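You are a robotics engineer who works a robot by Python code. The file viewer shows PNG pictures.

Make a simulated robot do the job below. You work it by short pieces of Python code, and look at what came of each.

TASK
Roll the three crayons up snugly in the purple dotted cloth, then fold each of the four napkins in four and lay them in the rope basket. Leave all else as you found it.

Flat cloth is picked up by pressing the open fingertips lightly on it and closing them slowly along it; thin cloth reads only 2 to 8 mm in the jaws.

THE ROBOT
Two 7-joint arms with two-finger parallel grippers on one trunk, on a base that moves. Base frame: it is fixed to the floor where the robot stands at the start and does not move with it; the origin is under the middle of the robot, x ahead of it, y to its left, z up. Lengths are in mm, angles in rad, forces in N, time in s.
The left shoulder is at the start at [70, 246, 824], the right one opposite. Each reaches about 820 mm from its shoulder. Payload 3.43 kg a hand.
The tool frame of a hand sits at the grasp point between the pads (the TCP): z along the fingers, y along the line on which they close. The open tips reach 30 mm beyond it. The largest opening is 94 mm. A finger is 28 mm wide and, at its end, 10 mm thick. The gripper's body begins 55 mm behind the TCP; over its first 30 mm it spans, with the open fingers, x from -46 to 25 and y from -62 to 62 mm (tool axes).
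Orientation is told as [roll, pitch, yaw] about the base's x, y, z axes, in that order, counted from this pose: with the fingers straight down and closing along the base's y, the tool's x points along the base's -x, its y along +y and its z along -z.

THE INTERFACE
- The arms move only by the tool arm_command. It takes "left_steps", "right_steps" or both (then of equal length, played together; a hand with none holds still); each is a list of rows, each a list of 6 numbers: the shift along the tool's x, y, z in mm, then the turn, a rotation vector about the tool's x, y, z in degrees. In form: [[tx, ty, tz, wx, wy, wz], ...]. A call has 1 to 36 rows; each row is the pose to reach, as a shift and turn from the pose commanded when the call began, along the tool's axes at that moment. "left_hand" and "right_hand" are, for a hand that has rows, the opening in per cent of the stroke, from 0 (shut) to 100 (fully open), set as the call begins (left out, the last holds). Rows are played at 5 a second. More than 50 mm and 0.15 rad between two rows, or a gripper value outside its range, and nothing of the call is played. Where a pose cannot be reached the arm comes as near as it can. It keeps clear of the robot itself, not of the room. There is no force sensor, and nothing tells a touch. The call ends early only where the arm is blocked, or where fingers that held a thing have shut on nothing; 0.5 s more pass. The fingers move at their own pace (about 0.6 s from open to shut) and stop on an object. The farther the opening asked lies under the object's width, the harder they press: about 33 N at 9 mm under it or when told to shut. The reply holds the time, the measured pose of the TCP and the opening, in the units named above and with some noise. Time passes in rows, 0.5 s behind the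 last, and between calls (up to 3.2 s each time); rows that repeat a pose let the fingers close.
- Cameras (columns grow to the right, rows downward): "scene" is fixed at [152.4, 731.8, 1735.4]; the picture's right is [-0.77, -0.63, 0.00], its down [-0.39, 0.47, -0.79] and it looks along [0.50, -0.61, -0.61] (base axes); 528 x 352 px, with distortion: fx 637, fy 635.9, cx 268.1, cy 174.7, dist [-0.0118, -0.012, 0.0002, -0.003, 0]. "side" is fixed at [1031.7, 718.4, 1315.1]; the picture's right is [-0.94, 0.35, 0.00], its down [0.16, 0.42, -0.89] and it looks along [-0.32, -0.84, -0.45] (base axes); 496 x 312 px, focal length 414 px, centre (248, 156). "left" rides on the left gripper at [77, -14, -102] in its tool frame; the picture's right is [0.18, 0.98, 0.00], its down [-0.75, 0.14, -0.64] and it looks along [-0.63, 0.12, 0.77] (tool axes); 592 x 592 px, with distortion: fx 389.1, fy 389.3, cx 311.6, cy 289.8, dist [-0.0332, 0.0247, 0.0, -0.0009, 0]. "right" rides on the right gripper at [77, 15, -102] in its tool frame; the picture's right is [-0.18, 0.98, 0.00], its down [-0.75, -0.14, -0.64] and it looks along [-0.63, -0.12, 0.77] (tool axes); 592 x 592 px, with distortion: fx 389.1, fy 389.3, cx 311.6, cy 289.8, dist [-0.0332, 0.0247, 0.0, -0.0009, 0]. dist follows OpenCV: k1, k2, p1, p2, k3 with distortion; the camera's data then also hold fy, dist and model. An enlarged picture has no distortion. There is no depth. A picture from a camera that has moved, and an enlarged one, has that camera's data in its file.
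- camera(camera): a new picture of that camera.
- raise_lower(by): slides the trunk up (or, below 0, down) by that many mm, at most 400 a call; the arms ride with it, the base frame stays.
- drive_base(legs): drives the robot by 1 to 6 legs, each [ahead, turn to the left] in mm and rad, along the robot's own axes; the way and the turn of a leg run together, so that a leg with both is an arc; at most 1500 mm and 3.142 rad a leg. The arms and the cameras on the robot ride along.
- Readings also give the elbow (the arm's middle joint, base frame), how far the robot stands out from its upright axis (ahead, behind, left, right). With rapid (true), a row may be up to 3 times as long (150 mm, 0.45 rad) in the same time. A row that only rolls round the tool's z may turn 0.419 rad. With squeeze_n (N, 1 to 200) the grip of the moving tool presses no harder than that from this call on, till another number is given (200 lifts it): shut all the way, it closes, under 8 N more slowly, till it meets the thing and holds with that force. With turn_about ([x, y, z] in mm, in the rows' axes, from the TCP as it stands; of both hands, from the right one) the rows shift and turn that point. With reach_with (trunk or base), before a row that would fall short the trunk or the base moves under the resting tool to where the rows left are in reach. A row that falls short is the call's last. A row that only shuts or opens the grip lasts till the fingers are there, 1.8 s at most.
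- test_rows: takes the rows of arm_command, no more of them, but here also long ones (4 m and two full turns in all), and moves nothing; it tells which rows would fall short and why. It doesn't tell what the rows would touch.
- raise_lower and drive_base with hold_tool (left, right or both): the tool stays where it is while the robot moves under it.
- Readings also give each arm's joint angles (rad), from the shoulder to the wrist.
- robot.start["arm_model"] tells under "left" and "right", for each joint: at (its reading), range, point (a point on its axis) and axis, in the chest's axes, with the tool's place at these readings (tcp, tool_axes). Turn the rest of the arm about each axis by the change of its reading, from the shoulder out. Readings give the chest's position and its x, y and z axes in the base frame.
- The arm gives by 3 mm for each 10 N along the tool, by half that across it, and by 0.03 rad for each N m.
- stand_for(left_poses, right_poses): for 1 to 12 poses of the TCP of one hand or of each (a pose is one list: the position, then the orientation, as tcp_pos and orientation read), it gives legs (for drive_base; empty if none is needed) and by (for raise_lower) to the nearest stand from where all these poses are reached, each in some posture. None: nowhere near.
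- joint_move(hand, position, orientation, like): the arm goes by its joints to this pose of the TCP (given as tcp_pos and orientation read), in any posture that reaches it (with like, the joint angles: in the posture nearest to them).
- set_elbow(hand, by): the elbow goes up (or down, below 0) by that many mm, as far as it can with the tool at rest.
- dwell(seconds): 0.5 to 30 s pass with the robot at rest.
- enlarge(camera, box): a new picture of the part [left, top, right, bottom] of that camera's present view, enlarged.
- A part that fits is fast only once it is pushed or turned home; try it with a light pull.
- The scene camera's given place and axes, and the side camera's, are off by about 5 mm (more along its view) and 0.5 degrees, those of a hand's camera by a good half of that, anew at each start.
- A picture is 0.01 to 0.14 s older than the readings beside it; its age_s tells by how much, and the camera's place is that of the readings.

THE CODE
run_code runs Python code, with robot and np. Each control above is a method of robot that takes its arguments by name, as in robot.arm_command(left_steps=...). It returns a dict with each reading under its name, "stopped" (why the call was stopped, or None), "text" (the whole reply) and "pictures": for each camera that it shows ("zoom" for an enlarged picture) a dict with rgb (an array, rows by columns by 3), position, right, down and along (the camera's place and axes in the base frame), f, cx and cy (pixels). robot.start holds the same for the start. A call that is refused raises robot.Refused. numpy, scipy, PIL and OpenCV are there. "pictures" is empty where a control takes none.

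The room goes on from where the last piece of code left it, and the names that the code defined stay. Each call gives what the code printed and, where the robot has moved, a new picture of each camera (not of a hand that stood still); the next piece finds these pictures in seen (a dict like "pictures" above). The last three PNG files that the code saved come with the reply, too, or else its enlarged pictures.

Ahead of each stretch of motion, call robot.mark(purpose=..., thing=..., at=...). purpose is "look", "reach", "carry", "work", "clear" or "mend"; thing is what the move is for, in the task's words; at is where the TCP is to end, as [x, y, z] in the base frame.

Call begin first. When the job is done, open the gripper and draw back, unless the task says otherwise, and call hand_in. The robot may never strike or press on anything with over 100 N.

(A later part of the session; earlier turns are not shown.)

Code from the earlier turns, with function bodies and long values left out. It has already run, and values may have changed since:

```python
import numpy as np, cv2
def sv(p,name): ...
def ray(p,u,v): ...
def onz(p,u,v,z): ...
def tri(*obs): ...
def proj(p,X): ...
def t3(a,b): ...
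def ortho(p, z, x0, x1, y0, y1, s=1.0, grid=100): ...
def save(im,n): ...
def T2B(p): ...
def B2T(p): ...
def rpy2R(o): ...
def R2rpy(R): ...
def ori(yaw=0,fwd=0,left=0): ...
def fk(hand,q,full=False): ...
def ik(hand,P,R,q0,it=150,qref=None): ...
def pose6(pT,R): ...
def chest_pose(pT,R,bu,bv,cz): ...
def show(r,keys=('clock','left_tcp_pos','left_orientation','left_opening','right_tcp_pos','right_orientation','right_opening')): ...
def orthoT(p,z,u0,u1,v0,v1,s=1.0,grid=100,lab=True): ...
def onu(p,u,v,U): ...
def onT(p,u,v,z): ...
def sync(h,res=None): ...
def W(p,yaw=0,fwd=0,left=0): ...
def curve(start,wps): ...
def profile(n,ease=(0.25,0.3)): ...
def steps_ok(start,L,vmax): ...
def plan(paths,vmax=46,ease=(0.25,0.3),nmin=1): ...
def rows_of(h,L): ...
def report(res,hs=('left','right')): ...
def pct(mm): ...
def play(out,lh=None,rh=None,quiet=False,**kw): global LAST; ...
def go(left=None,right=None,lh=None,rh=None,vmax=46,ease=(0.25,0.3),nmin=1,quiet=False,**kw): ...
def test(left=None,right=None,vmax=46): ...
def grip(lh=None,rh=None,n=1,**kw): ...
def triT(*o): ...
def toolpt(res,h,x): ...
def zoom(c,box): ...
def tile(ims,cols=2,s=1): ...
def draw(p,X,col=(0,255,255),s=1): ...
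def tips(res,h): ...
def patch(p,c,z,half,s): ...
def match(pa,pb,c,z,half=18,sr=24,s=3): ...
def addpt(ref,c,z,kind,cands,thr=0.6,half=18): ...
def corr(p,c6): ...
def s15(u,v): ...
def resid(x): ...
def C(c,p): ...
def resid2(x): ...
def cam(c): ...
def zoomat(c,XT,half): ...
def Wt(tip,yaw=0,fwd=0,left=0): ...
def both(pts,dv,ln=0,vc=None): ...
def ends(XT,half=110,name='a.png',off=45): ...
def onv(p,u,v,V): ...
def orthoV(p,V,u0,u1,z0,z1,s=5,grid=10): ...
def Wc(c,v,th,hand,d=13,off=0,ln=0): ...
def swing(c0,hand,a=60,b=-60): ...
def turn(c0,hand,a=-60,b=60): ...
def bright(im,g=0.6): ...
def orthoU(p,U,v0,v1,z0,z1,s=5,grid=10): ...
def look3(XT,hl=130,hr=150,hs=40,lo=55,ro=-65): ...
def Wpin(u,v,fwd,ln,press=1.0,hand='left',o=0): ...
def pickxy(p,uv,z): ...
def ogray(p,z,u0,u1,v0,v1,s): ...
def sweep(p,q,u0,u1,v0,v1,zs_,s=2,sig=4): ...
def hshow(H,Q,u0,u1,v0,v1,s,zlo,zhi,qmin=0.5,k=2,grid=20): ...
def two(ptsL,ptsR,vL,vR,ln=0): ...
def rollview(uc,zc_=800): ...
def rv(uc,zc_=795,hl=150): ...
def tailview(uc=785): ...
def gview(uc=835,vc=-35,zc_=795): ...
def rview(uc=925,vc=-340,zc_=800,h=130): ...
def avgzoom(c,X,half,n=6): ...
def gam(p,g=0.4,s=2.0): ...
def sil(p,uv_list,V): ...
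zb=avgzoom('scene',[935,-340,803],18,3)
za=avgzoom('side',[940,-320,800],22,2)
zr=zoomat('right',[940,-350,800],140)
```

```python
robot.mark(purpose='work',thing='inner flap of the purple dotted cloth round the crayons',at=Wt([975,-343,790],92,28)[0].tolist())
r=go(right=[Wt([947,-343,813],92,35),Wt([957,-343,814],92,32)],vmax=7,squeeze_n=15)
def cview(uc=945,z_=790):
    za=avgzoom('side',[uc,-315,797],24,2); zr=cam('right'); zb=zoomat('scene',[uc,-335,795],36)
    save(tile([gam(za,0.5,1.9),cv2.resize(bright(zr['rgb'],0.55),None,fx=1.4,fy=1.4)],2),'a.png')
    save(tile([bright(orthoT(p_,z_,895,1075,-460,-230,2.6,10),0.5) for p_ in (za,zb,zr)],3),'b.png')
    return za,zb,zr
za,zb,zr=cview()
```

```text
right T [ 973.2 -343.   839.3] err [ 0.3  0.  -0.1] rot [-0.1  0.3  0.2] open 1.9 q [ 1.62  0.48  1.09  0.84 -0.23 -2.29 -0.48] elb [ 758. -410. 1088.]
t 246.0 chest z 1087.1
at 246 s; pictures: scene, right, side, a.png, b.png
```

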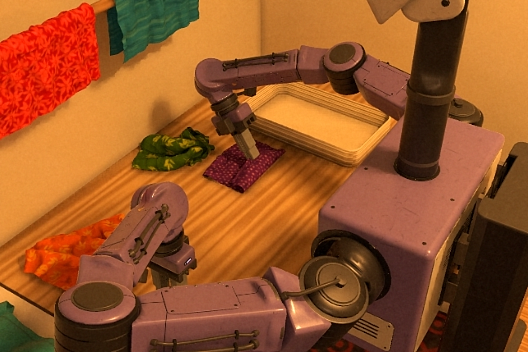

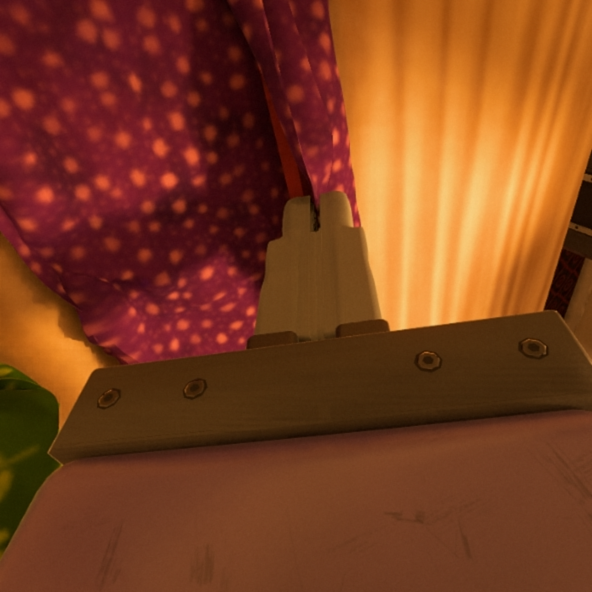

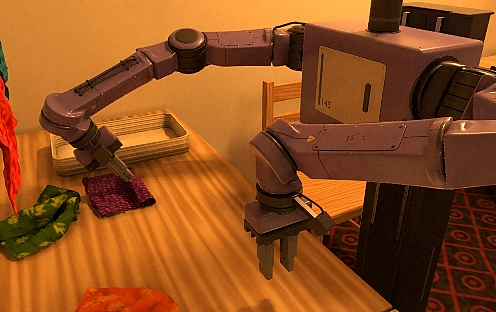

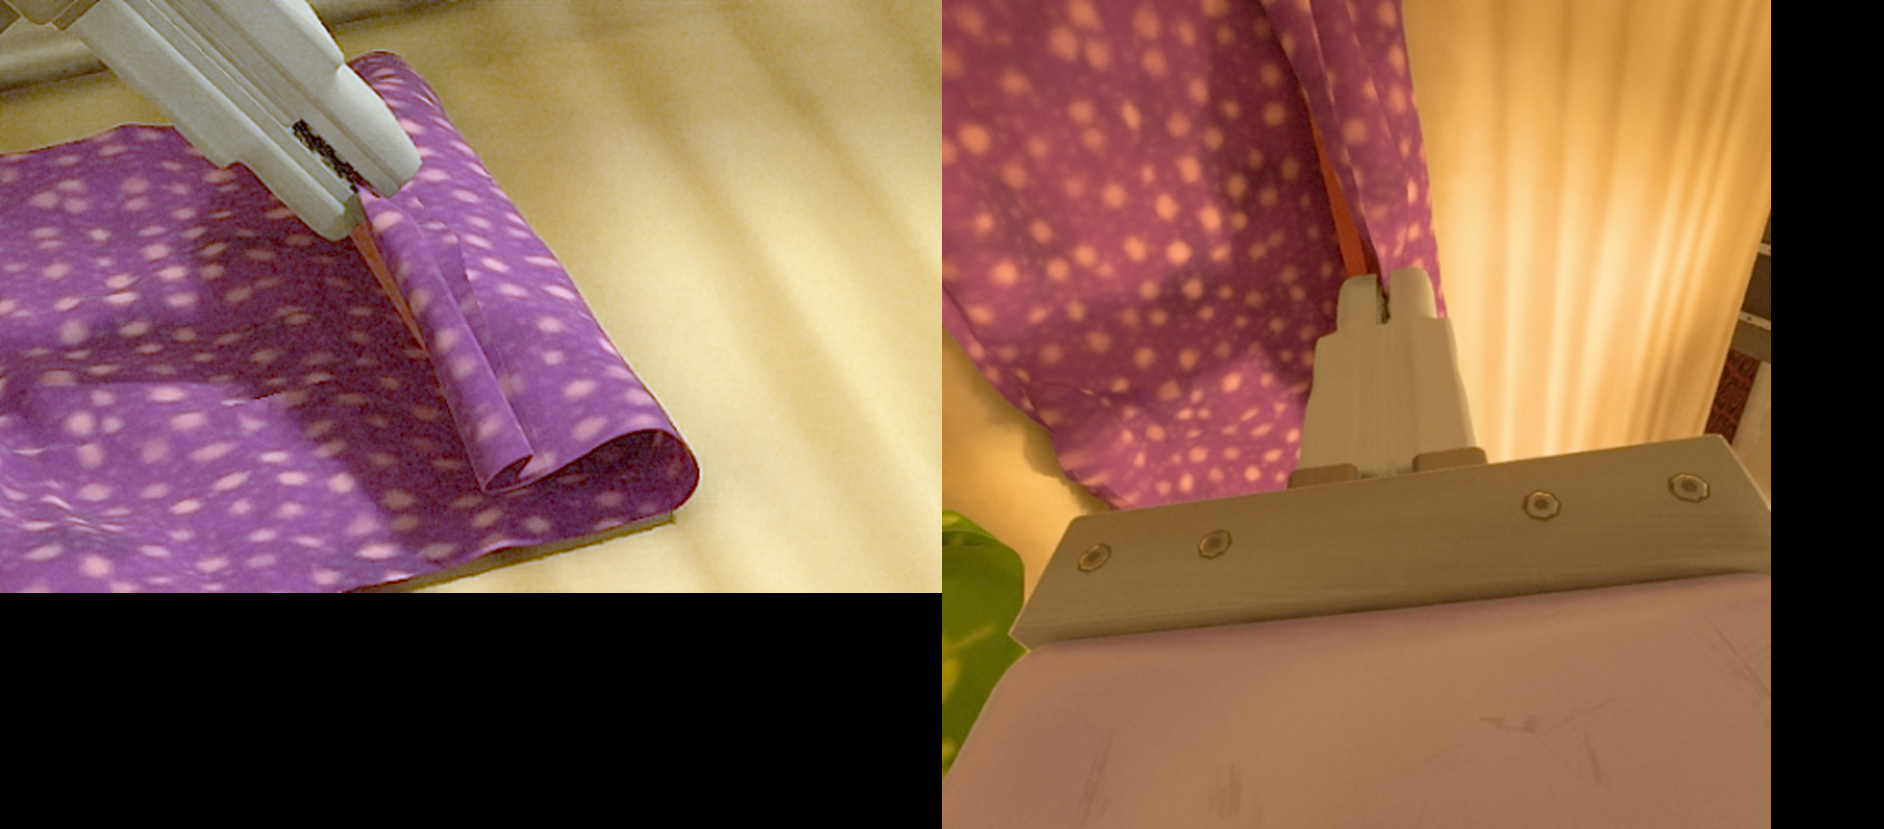

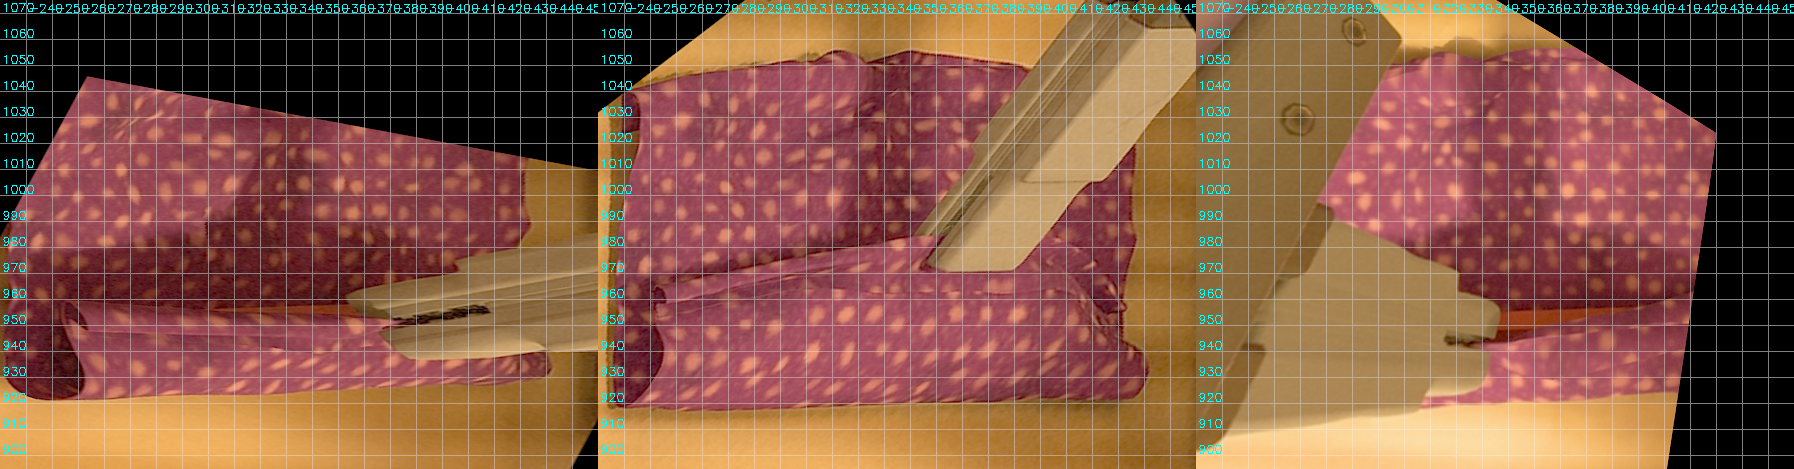

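```python
r=go(right=[Wt([966,-343,811],92,32),Wt([968,-343,804],92,32)],vmax=7,quiet=True)
r=grip(rh=12)
robot.mark(purpose='clear',thing='inner hem of the purple dotted cloth',at=Wt([985,-343,825],92,22)[0].tolist())
r=go(right=[Wt([978,-343,814],92,28),Wt([990,-343,828],92,18)],vmax=16)
za,zb,zr=cview(950)
z2=avgzoom('side',[950,-255,795],14,3); save(orthoV(z2,-243,905,990,775,825,10),'c.png')
```

```text
right T [ 983.8 -342.8  828.9] err [-0.1  0.2 -0.5] rot [ 0.1 -0.   0.1] open 12.2 q [ 1.58  0.41  1.1   0.72 -0.23 -2.3  -0.53] elb [ 764. -394. 1077.]
t 247.8 chest z 1087.1
right T [ 999.3 -342.9  856.1] err [-0.   0.1 -0.4] rot [0.1 0.1 0.1] open 12.2 q [ 1.69  0.58  1.17  1.02 -0.53 -2.   -0.57] elb [ 744. -439. 1106.]
t 249.4 chest z 1087.5
at 249 s; pictures: scene, right, side, a.png, b.png, c.png
```

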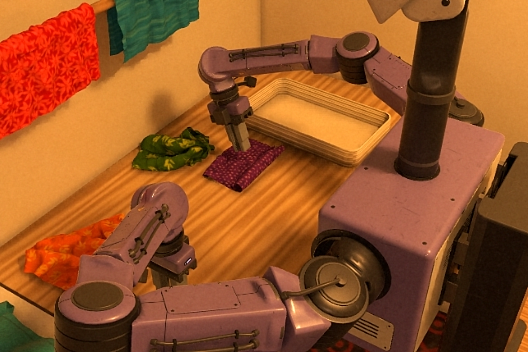

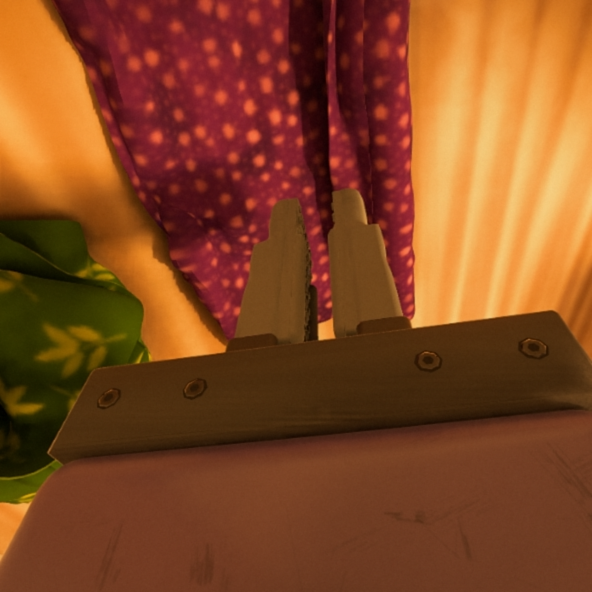

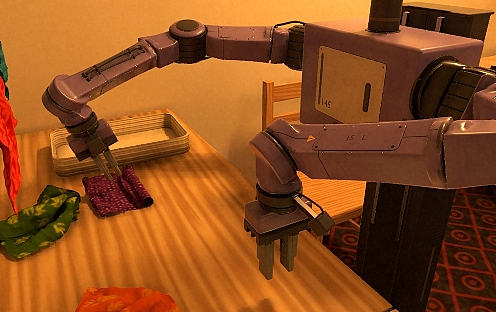

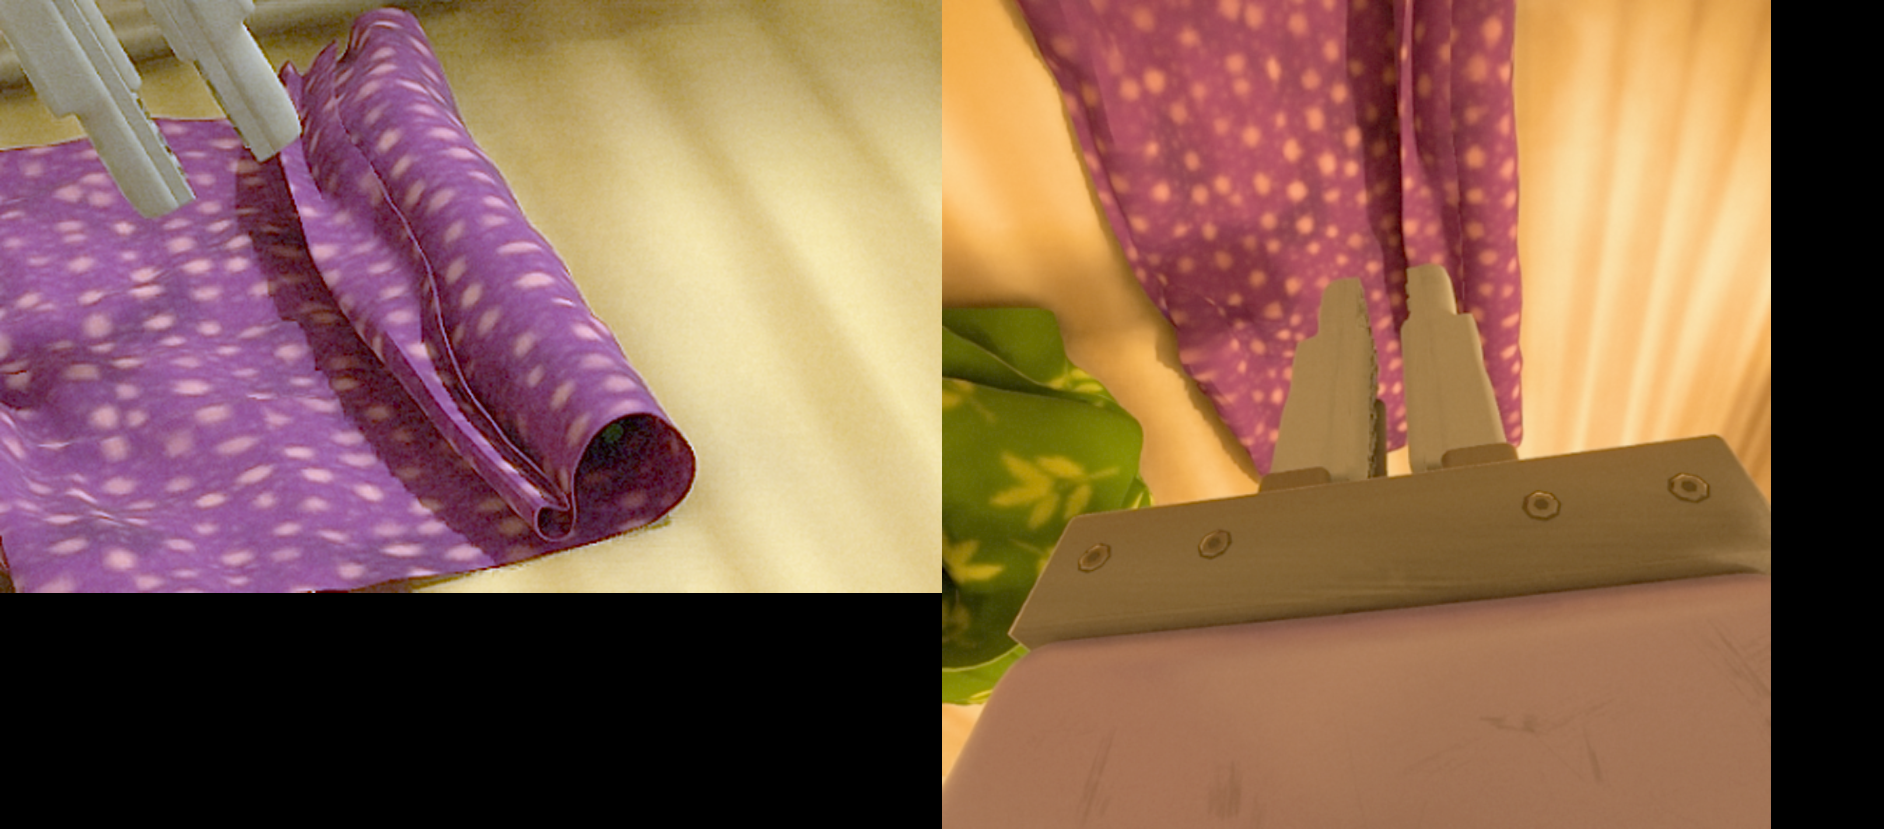

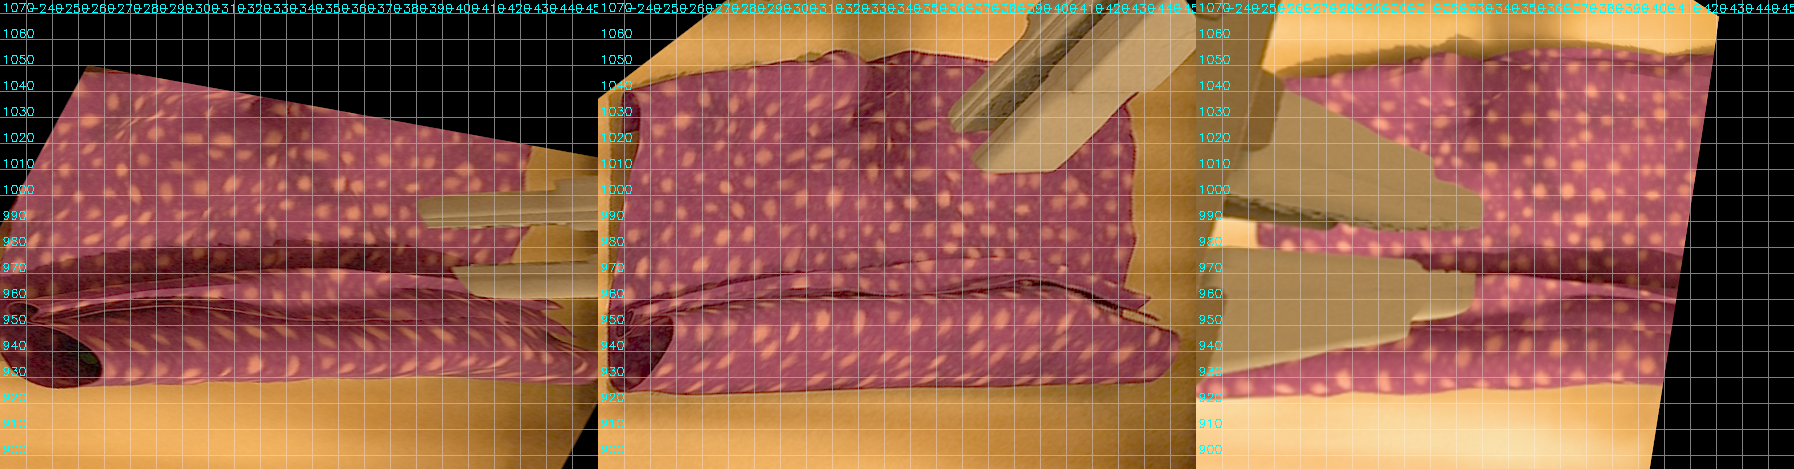

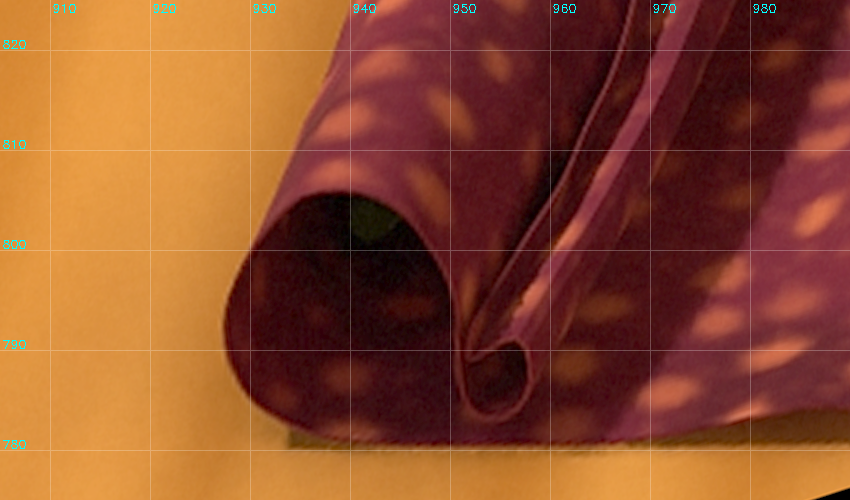

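```python
robot.mark(purpose='work',thing='inner hem of the purple dotted cloth',at=Wt([980.5,-343,784.5],92,0)[0].tolist())
r=go(right=[Wt([982,-343,810],92,4),Wt([980.5,-343,784.5],92,0)],vmax=14,quiet=True)
za,zb,zr=cview(955)
robot.mark(purpose='reach',thing='outer hem of the purple dotted cloth',at=Wt([1048,-345,808],92,-3)[0].tolist())
r=go(right=[Wt([992,-343,789],92,0),Wt([1020,-344,810],92,-2),Wt([1047,-345,808],92,-3)],vmax=26,rh=18)
z1=avgzoom('side',[1010,-325,790],32,2); zr=cam('right'); zb=zoomat('scene',[1000,-335,790],40)
save(tile([gam(z1,0.5,1.9),cv2.resize(bright(zr['rgb'],0.55),None,fx=1.4,fy=1.4)],2),'b.png')
save(tile([bright(orthoT(p_,785,915,1085,-460,-230,2.6,10),0.5) for p_ in (z1,zb,zr)],3),'c.png')
```

```text
right T [1045.2 -345.3  838.2] err [-0.2 -0.3  0.2] rot [0.3 0.  0.1] open 17.9 q [ 1.65  0.69  1.24  1.17 -0.98 -1.53 -0.7 ] elb [ 729. -464. 1100.]
t 253.1 chest z 1091.7
at 253 s; pictures: scene, right, side, a.png, b.png, c.png
```

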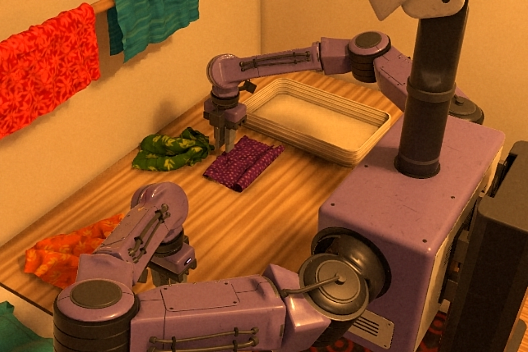

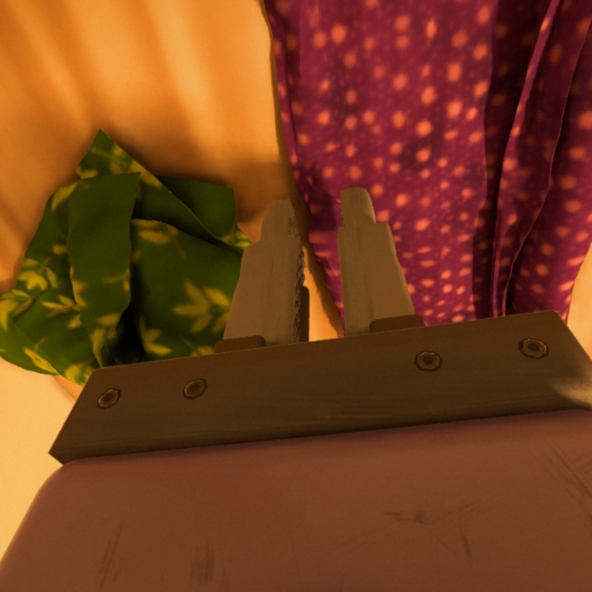

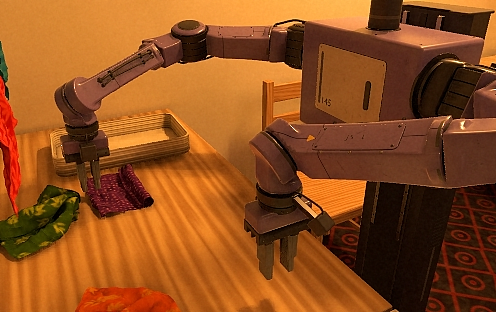

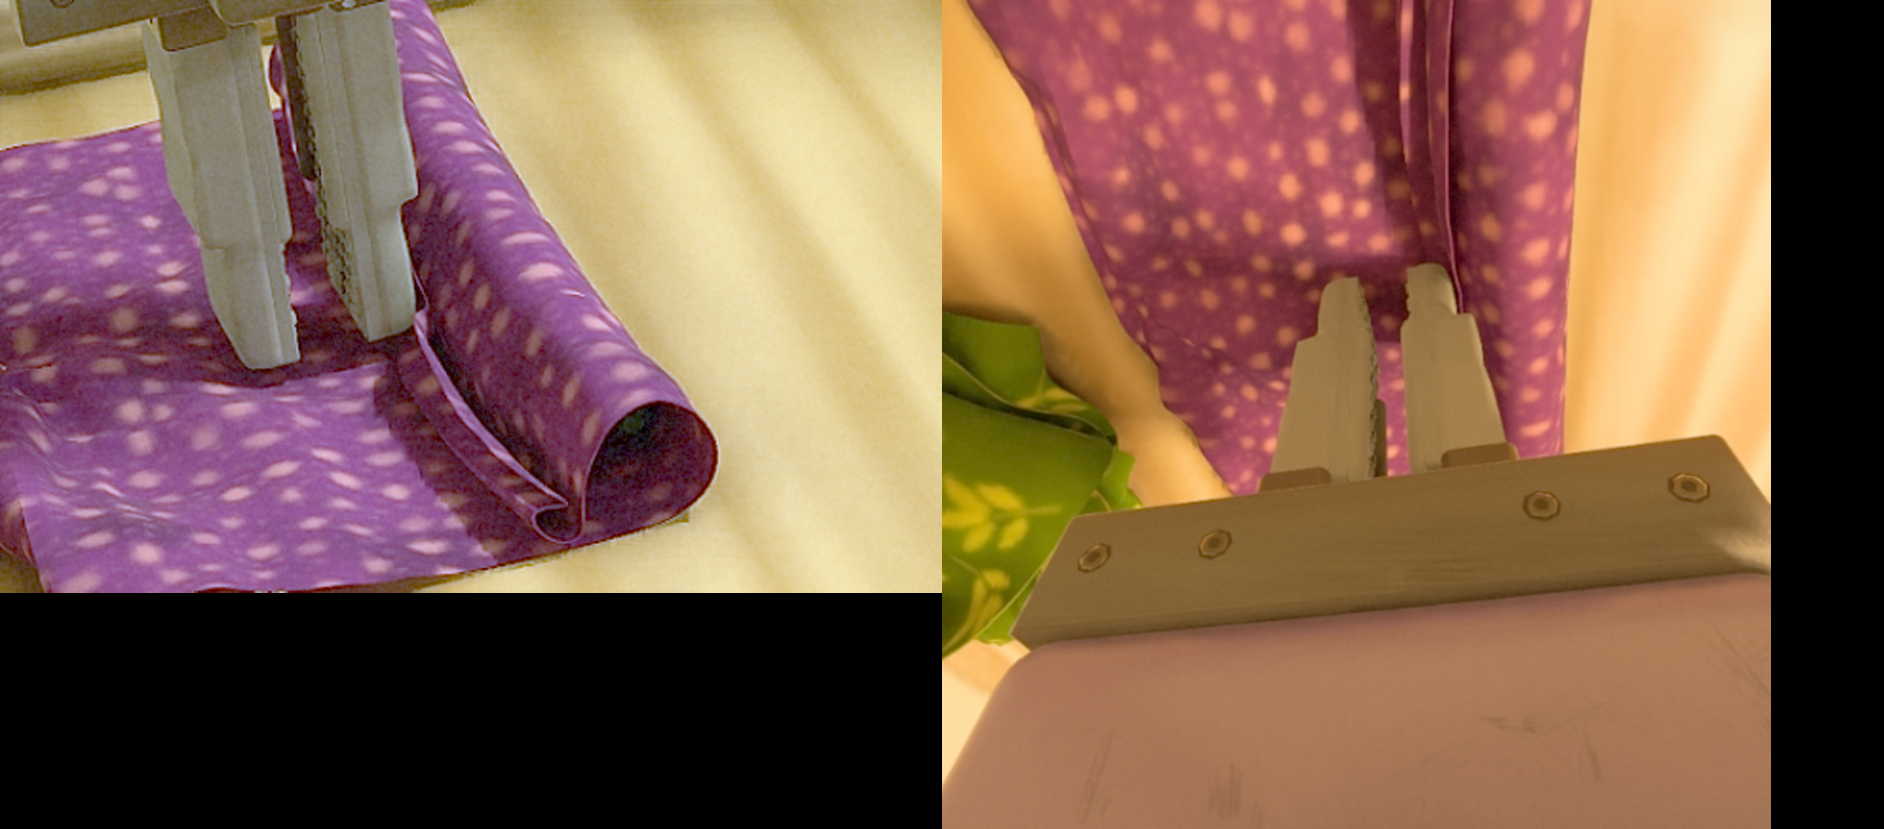

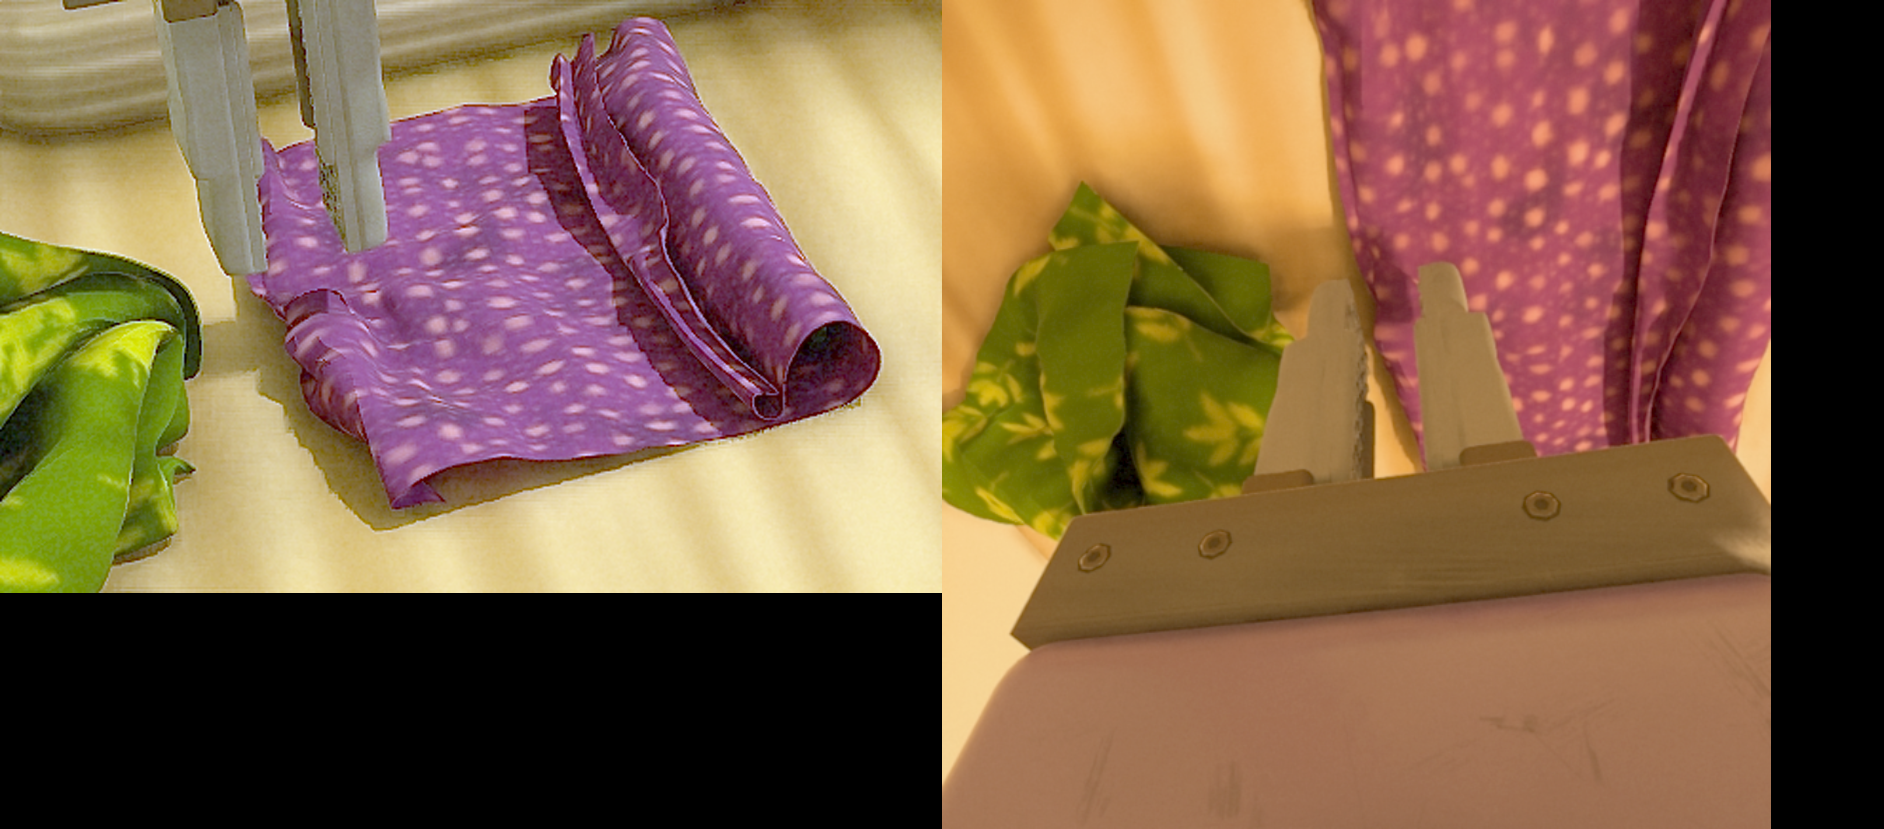

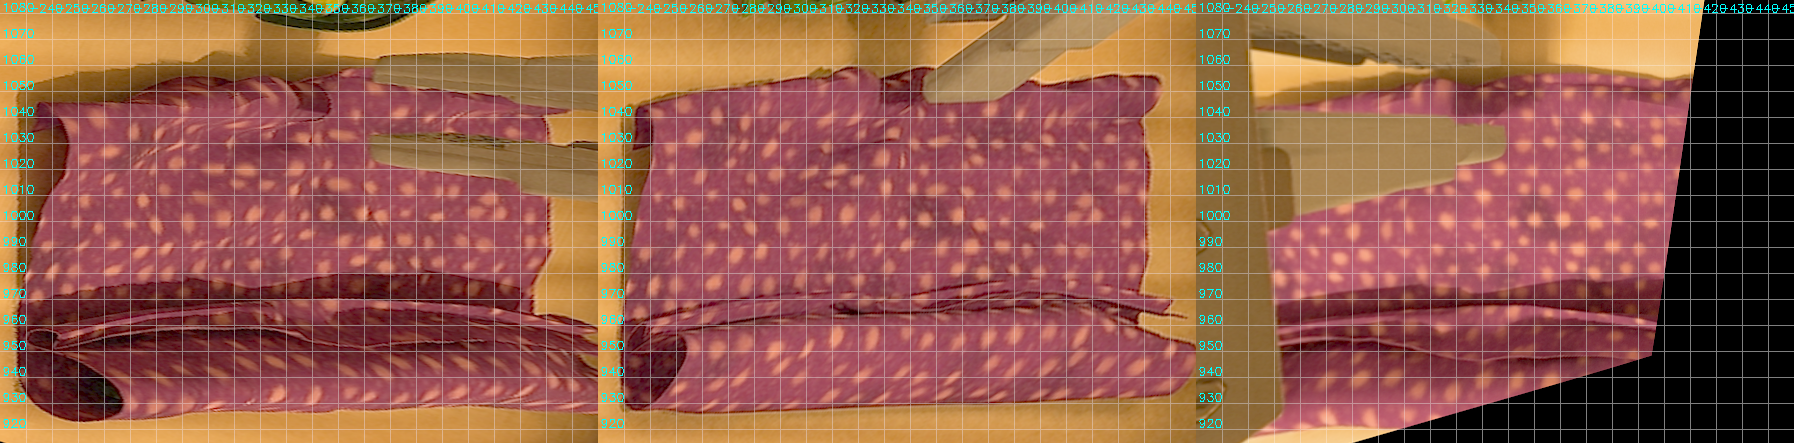

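```python
r=go(right=[Wt([1051,-345,795],92,-2),Wt([1052,-345,779.6],92,0)],vmax=14,quiet=True)
r=grip(rh=0,squeeze_n=7); 
if r['right_opening']>3.2: r=grip(rh=0,squeeze_n=15)
print(r['right_opening'])
robot.mark(purpose='work',thing='outer flap of the purple dotted cloth round the crayons',at=Wt([912,-345,800],92,-45)[0].tolist())
r=go(right=[Wt([1043,-345,806],92,0),Wt([1018,-345,842],92,-6),Wt([975,-345,862],92,-20)],vmax=22,squeeze_n=15)
za,zb,zr=cview(960)
```

```text
right T [1051.9 -344.4  810.9] err [-0.1  0.6  1.3] rot [-0.2  0.1  0.1] open 1.5 q [ 1.58  0.61  1.26  1.03 -0.94 -1.57 -0.74] elb [ 742. -444. 1081.]
t 255.7 chest z 1087.8
1.5
right T [ 964.8 -345.   890.5] err [0.  0.  0.3] rot [-0.   0.1  0.1] open 1.5 q [ 1.79  1.12  1.25  1.89 -1.38 -1.39 -0.39] elb [ 638. -550. 1117.]
t 258.1 chest z 1093.3
at 258 s; pictures: scene, right, side, a.png, b.png
```

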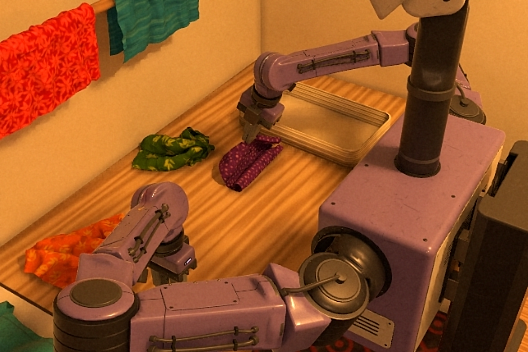

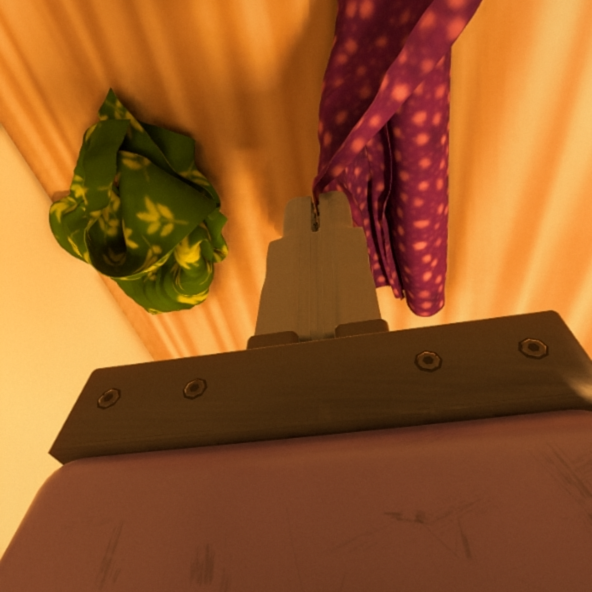

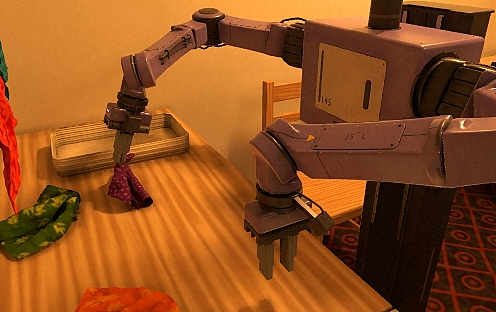

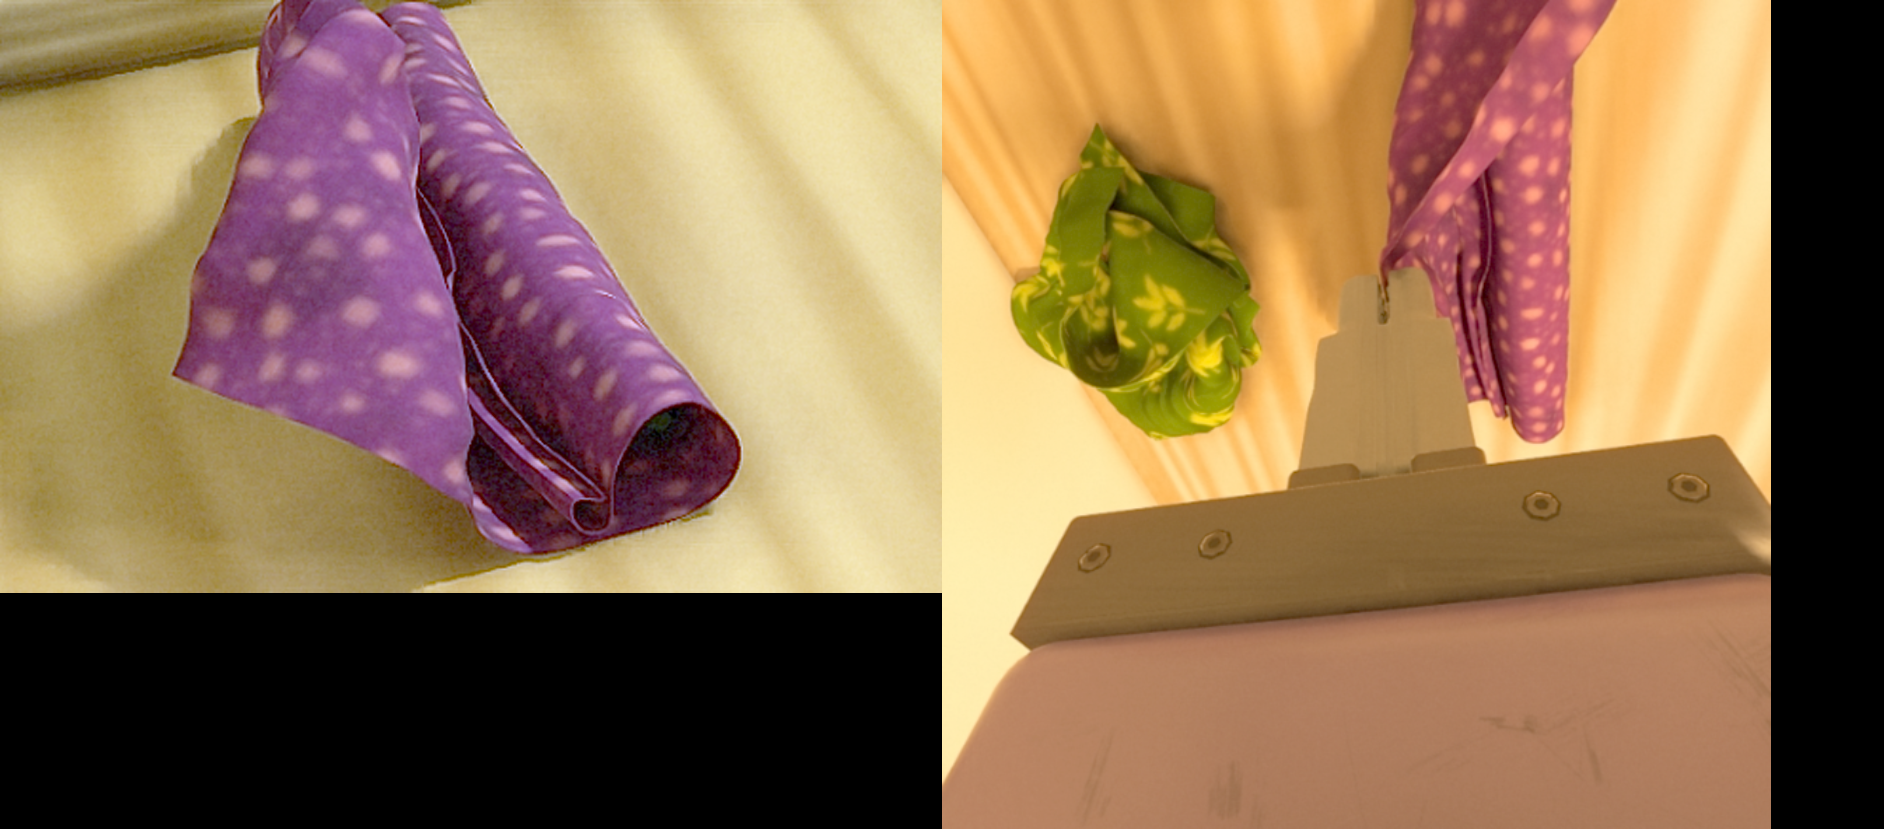

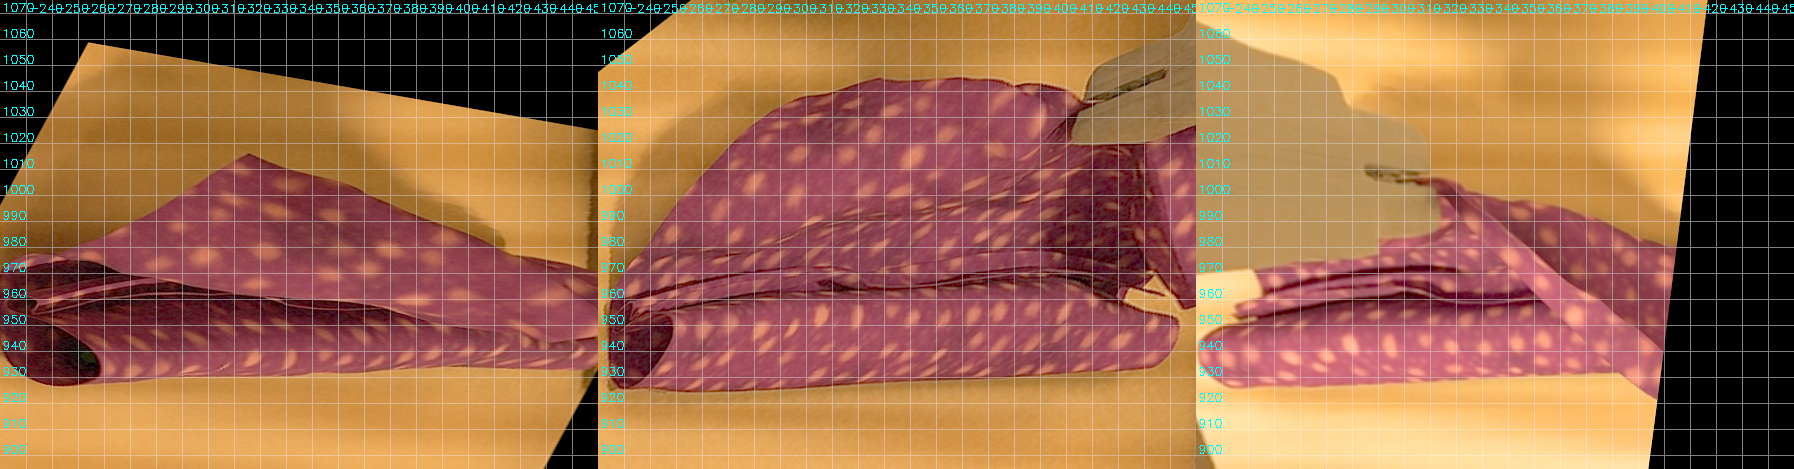

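```python
r=go(right=[Wt([940,-345,848],92,-34),Wt([916,-345,826],92,-44)],vmax=16)
za,zb,zr=cview(940)
zc=avgzoom('scene',[940,-335,800],34,2); save(gam(zc,0.5,2.2),'c.png')
```

```text
right T [ 895.1 -345.4  847.8] err [-0.  -0.4  0.2] rot [0.  0.2 0. ] open 1.5 q [ 1.64  1.44  1.12  2.35 -2.31 -1.1  -0.02] elb [ 551. -586. 1085.]
t 260.8 chest z 1093.3
at 261 s; pictures: scene, right, side, a.png, b.png, c.png
```

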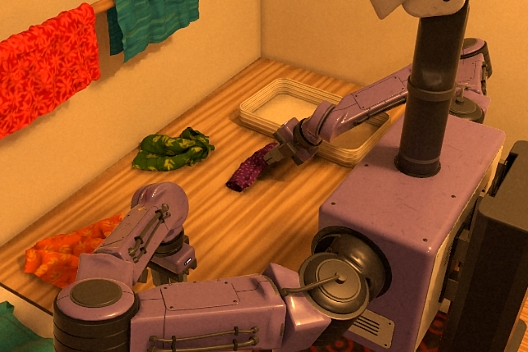

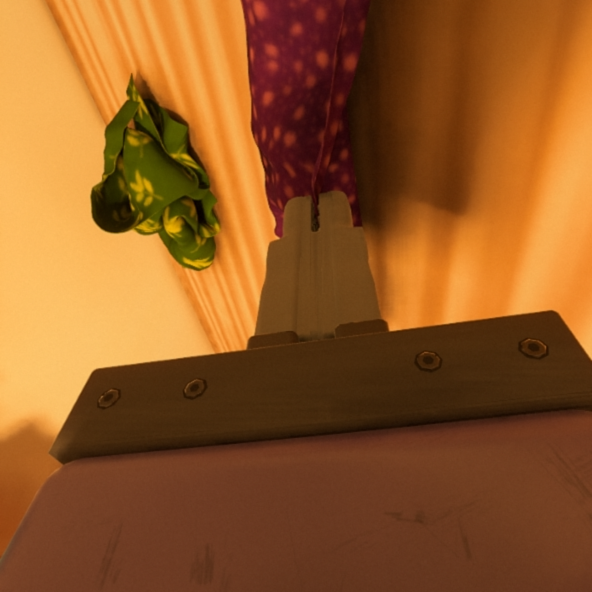

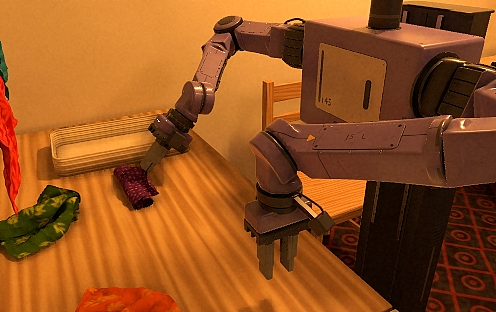

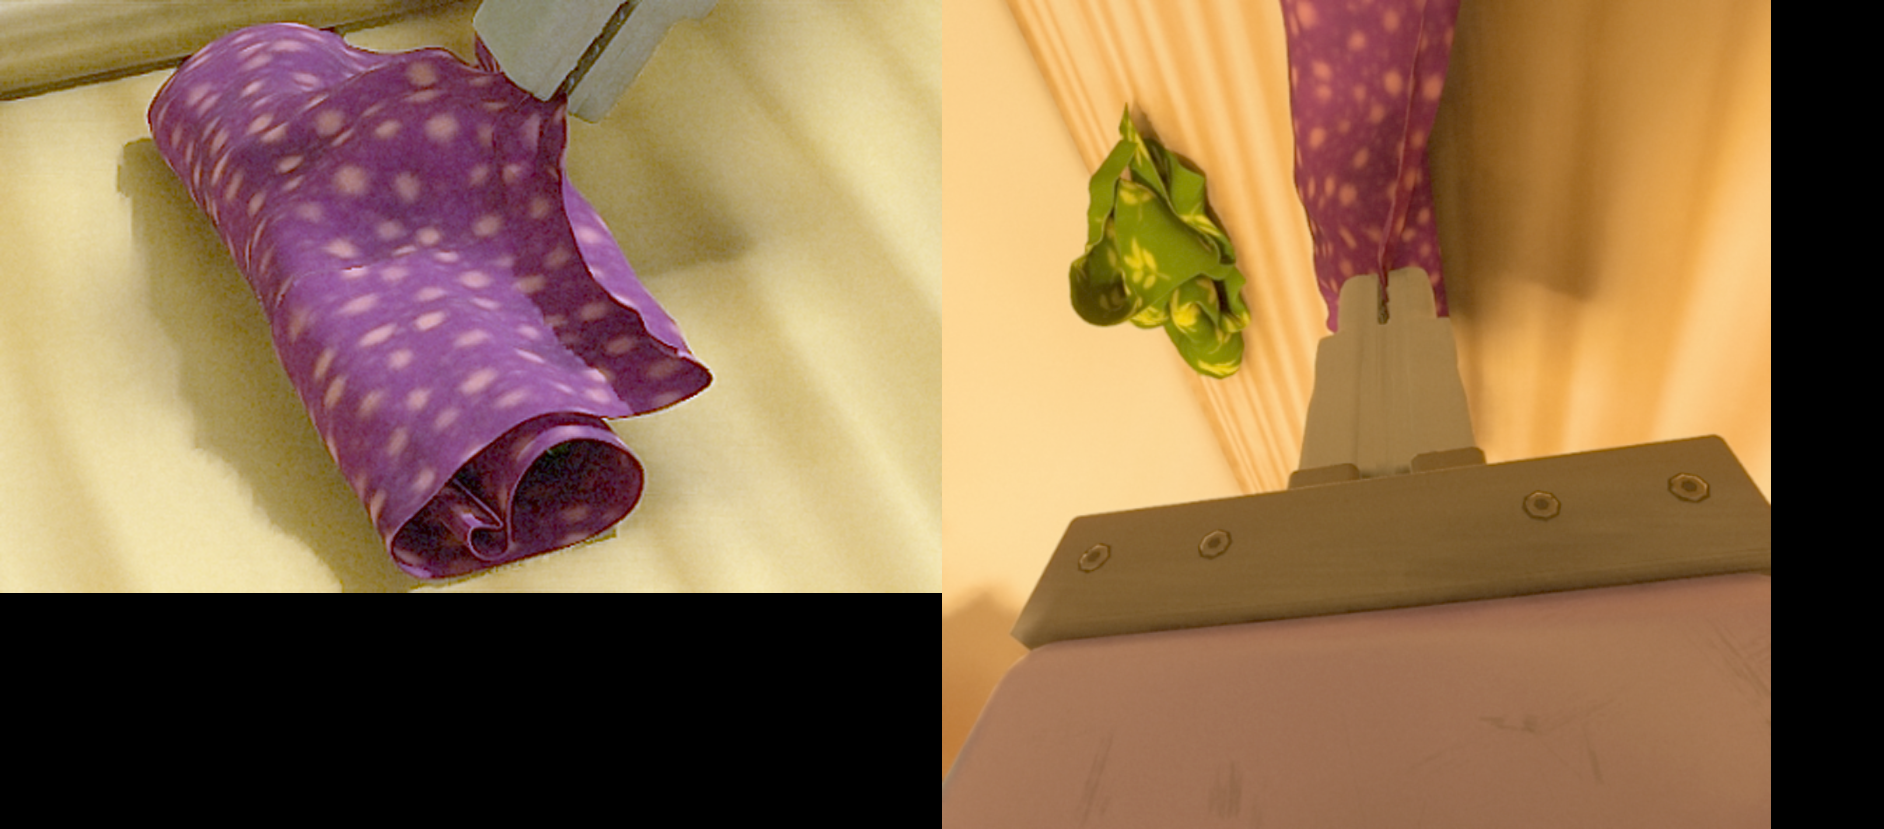

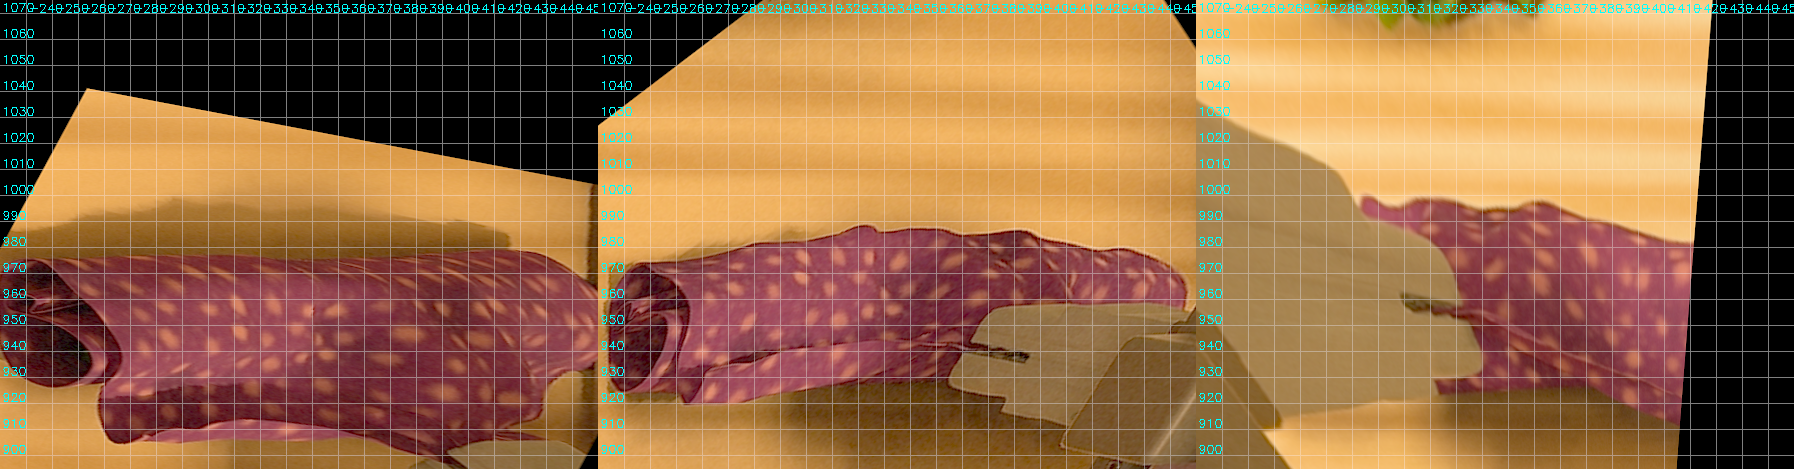

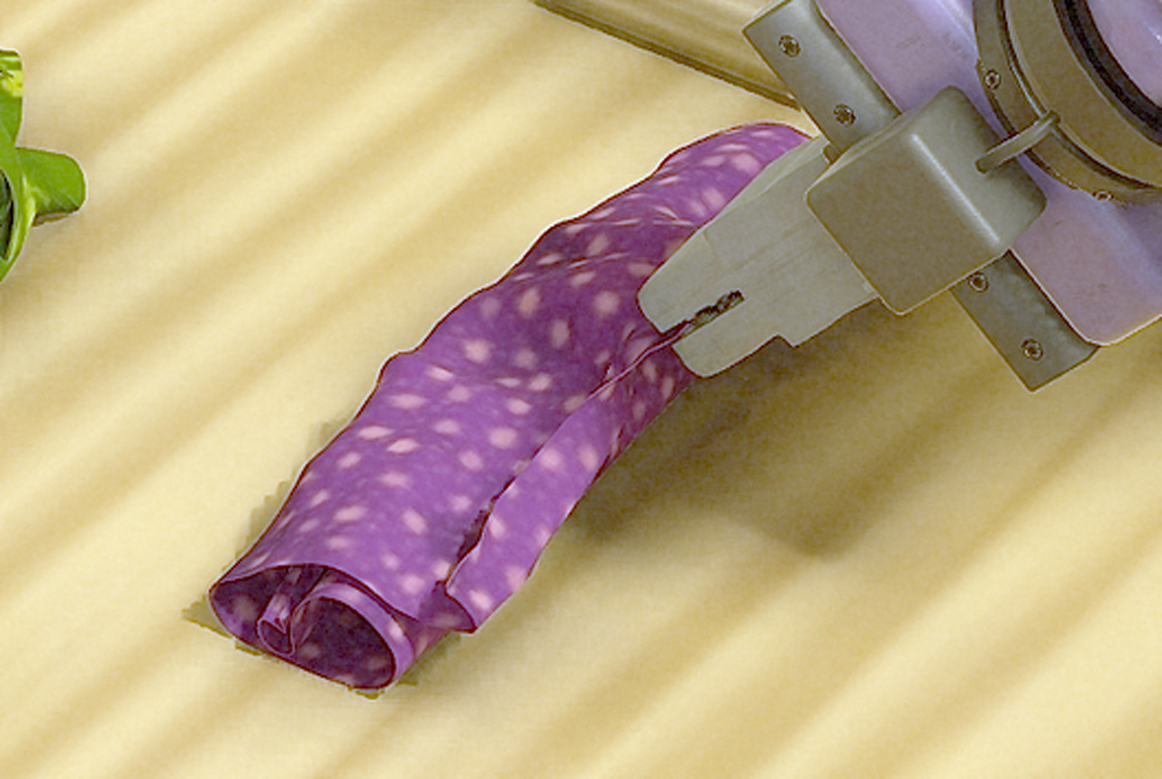

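```python
r=go(right=[Wt([899,-345,817],92,-46)],vmax=8)
za,zb,zr=cview(935)
z2=avgzoom('side',[945,-255,795],14,3); save(orthoV(z2,-243,895,985,775,825,10),'c.png')
```

```text
right T [ 877.7 -345.1  838.3] err [ 0.3 -0.1  0.5] rot [-0.1  0.3 -0.1] open 1.5 q [ 1.6   1.49  1.08  2.4  -2.45 -1.09  0.04] elb [ 537. -588. 1081.]
t 262.0 chest z 1093.3
at 262 s; pictures: scene, right, side, a.png, b.png, c.png
```

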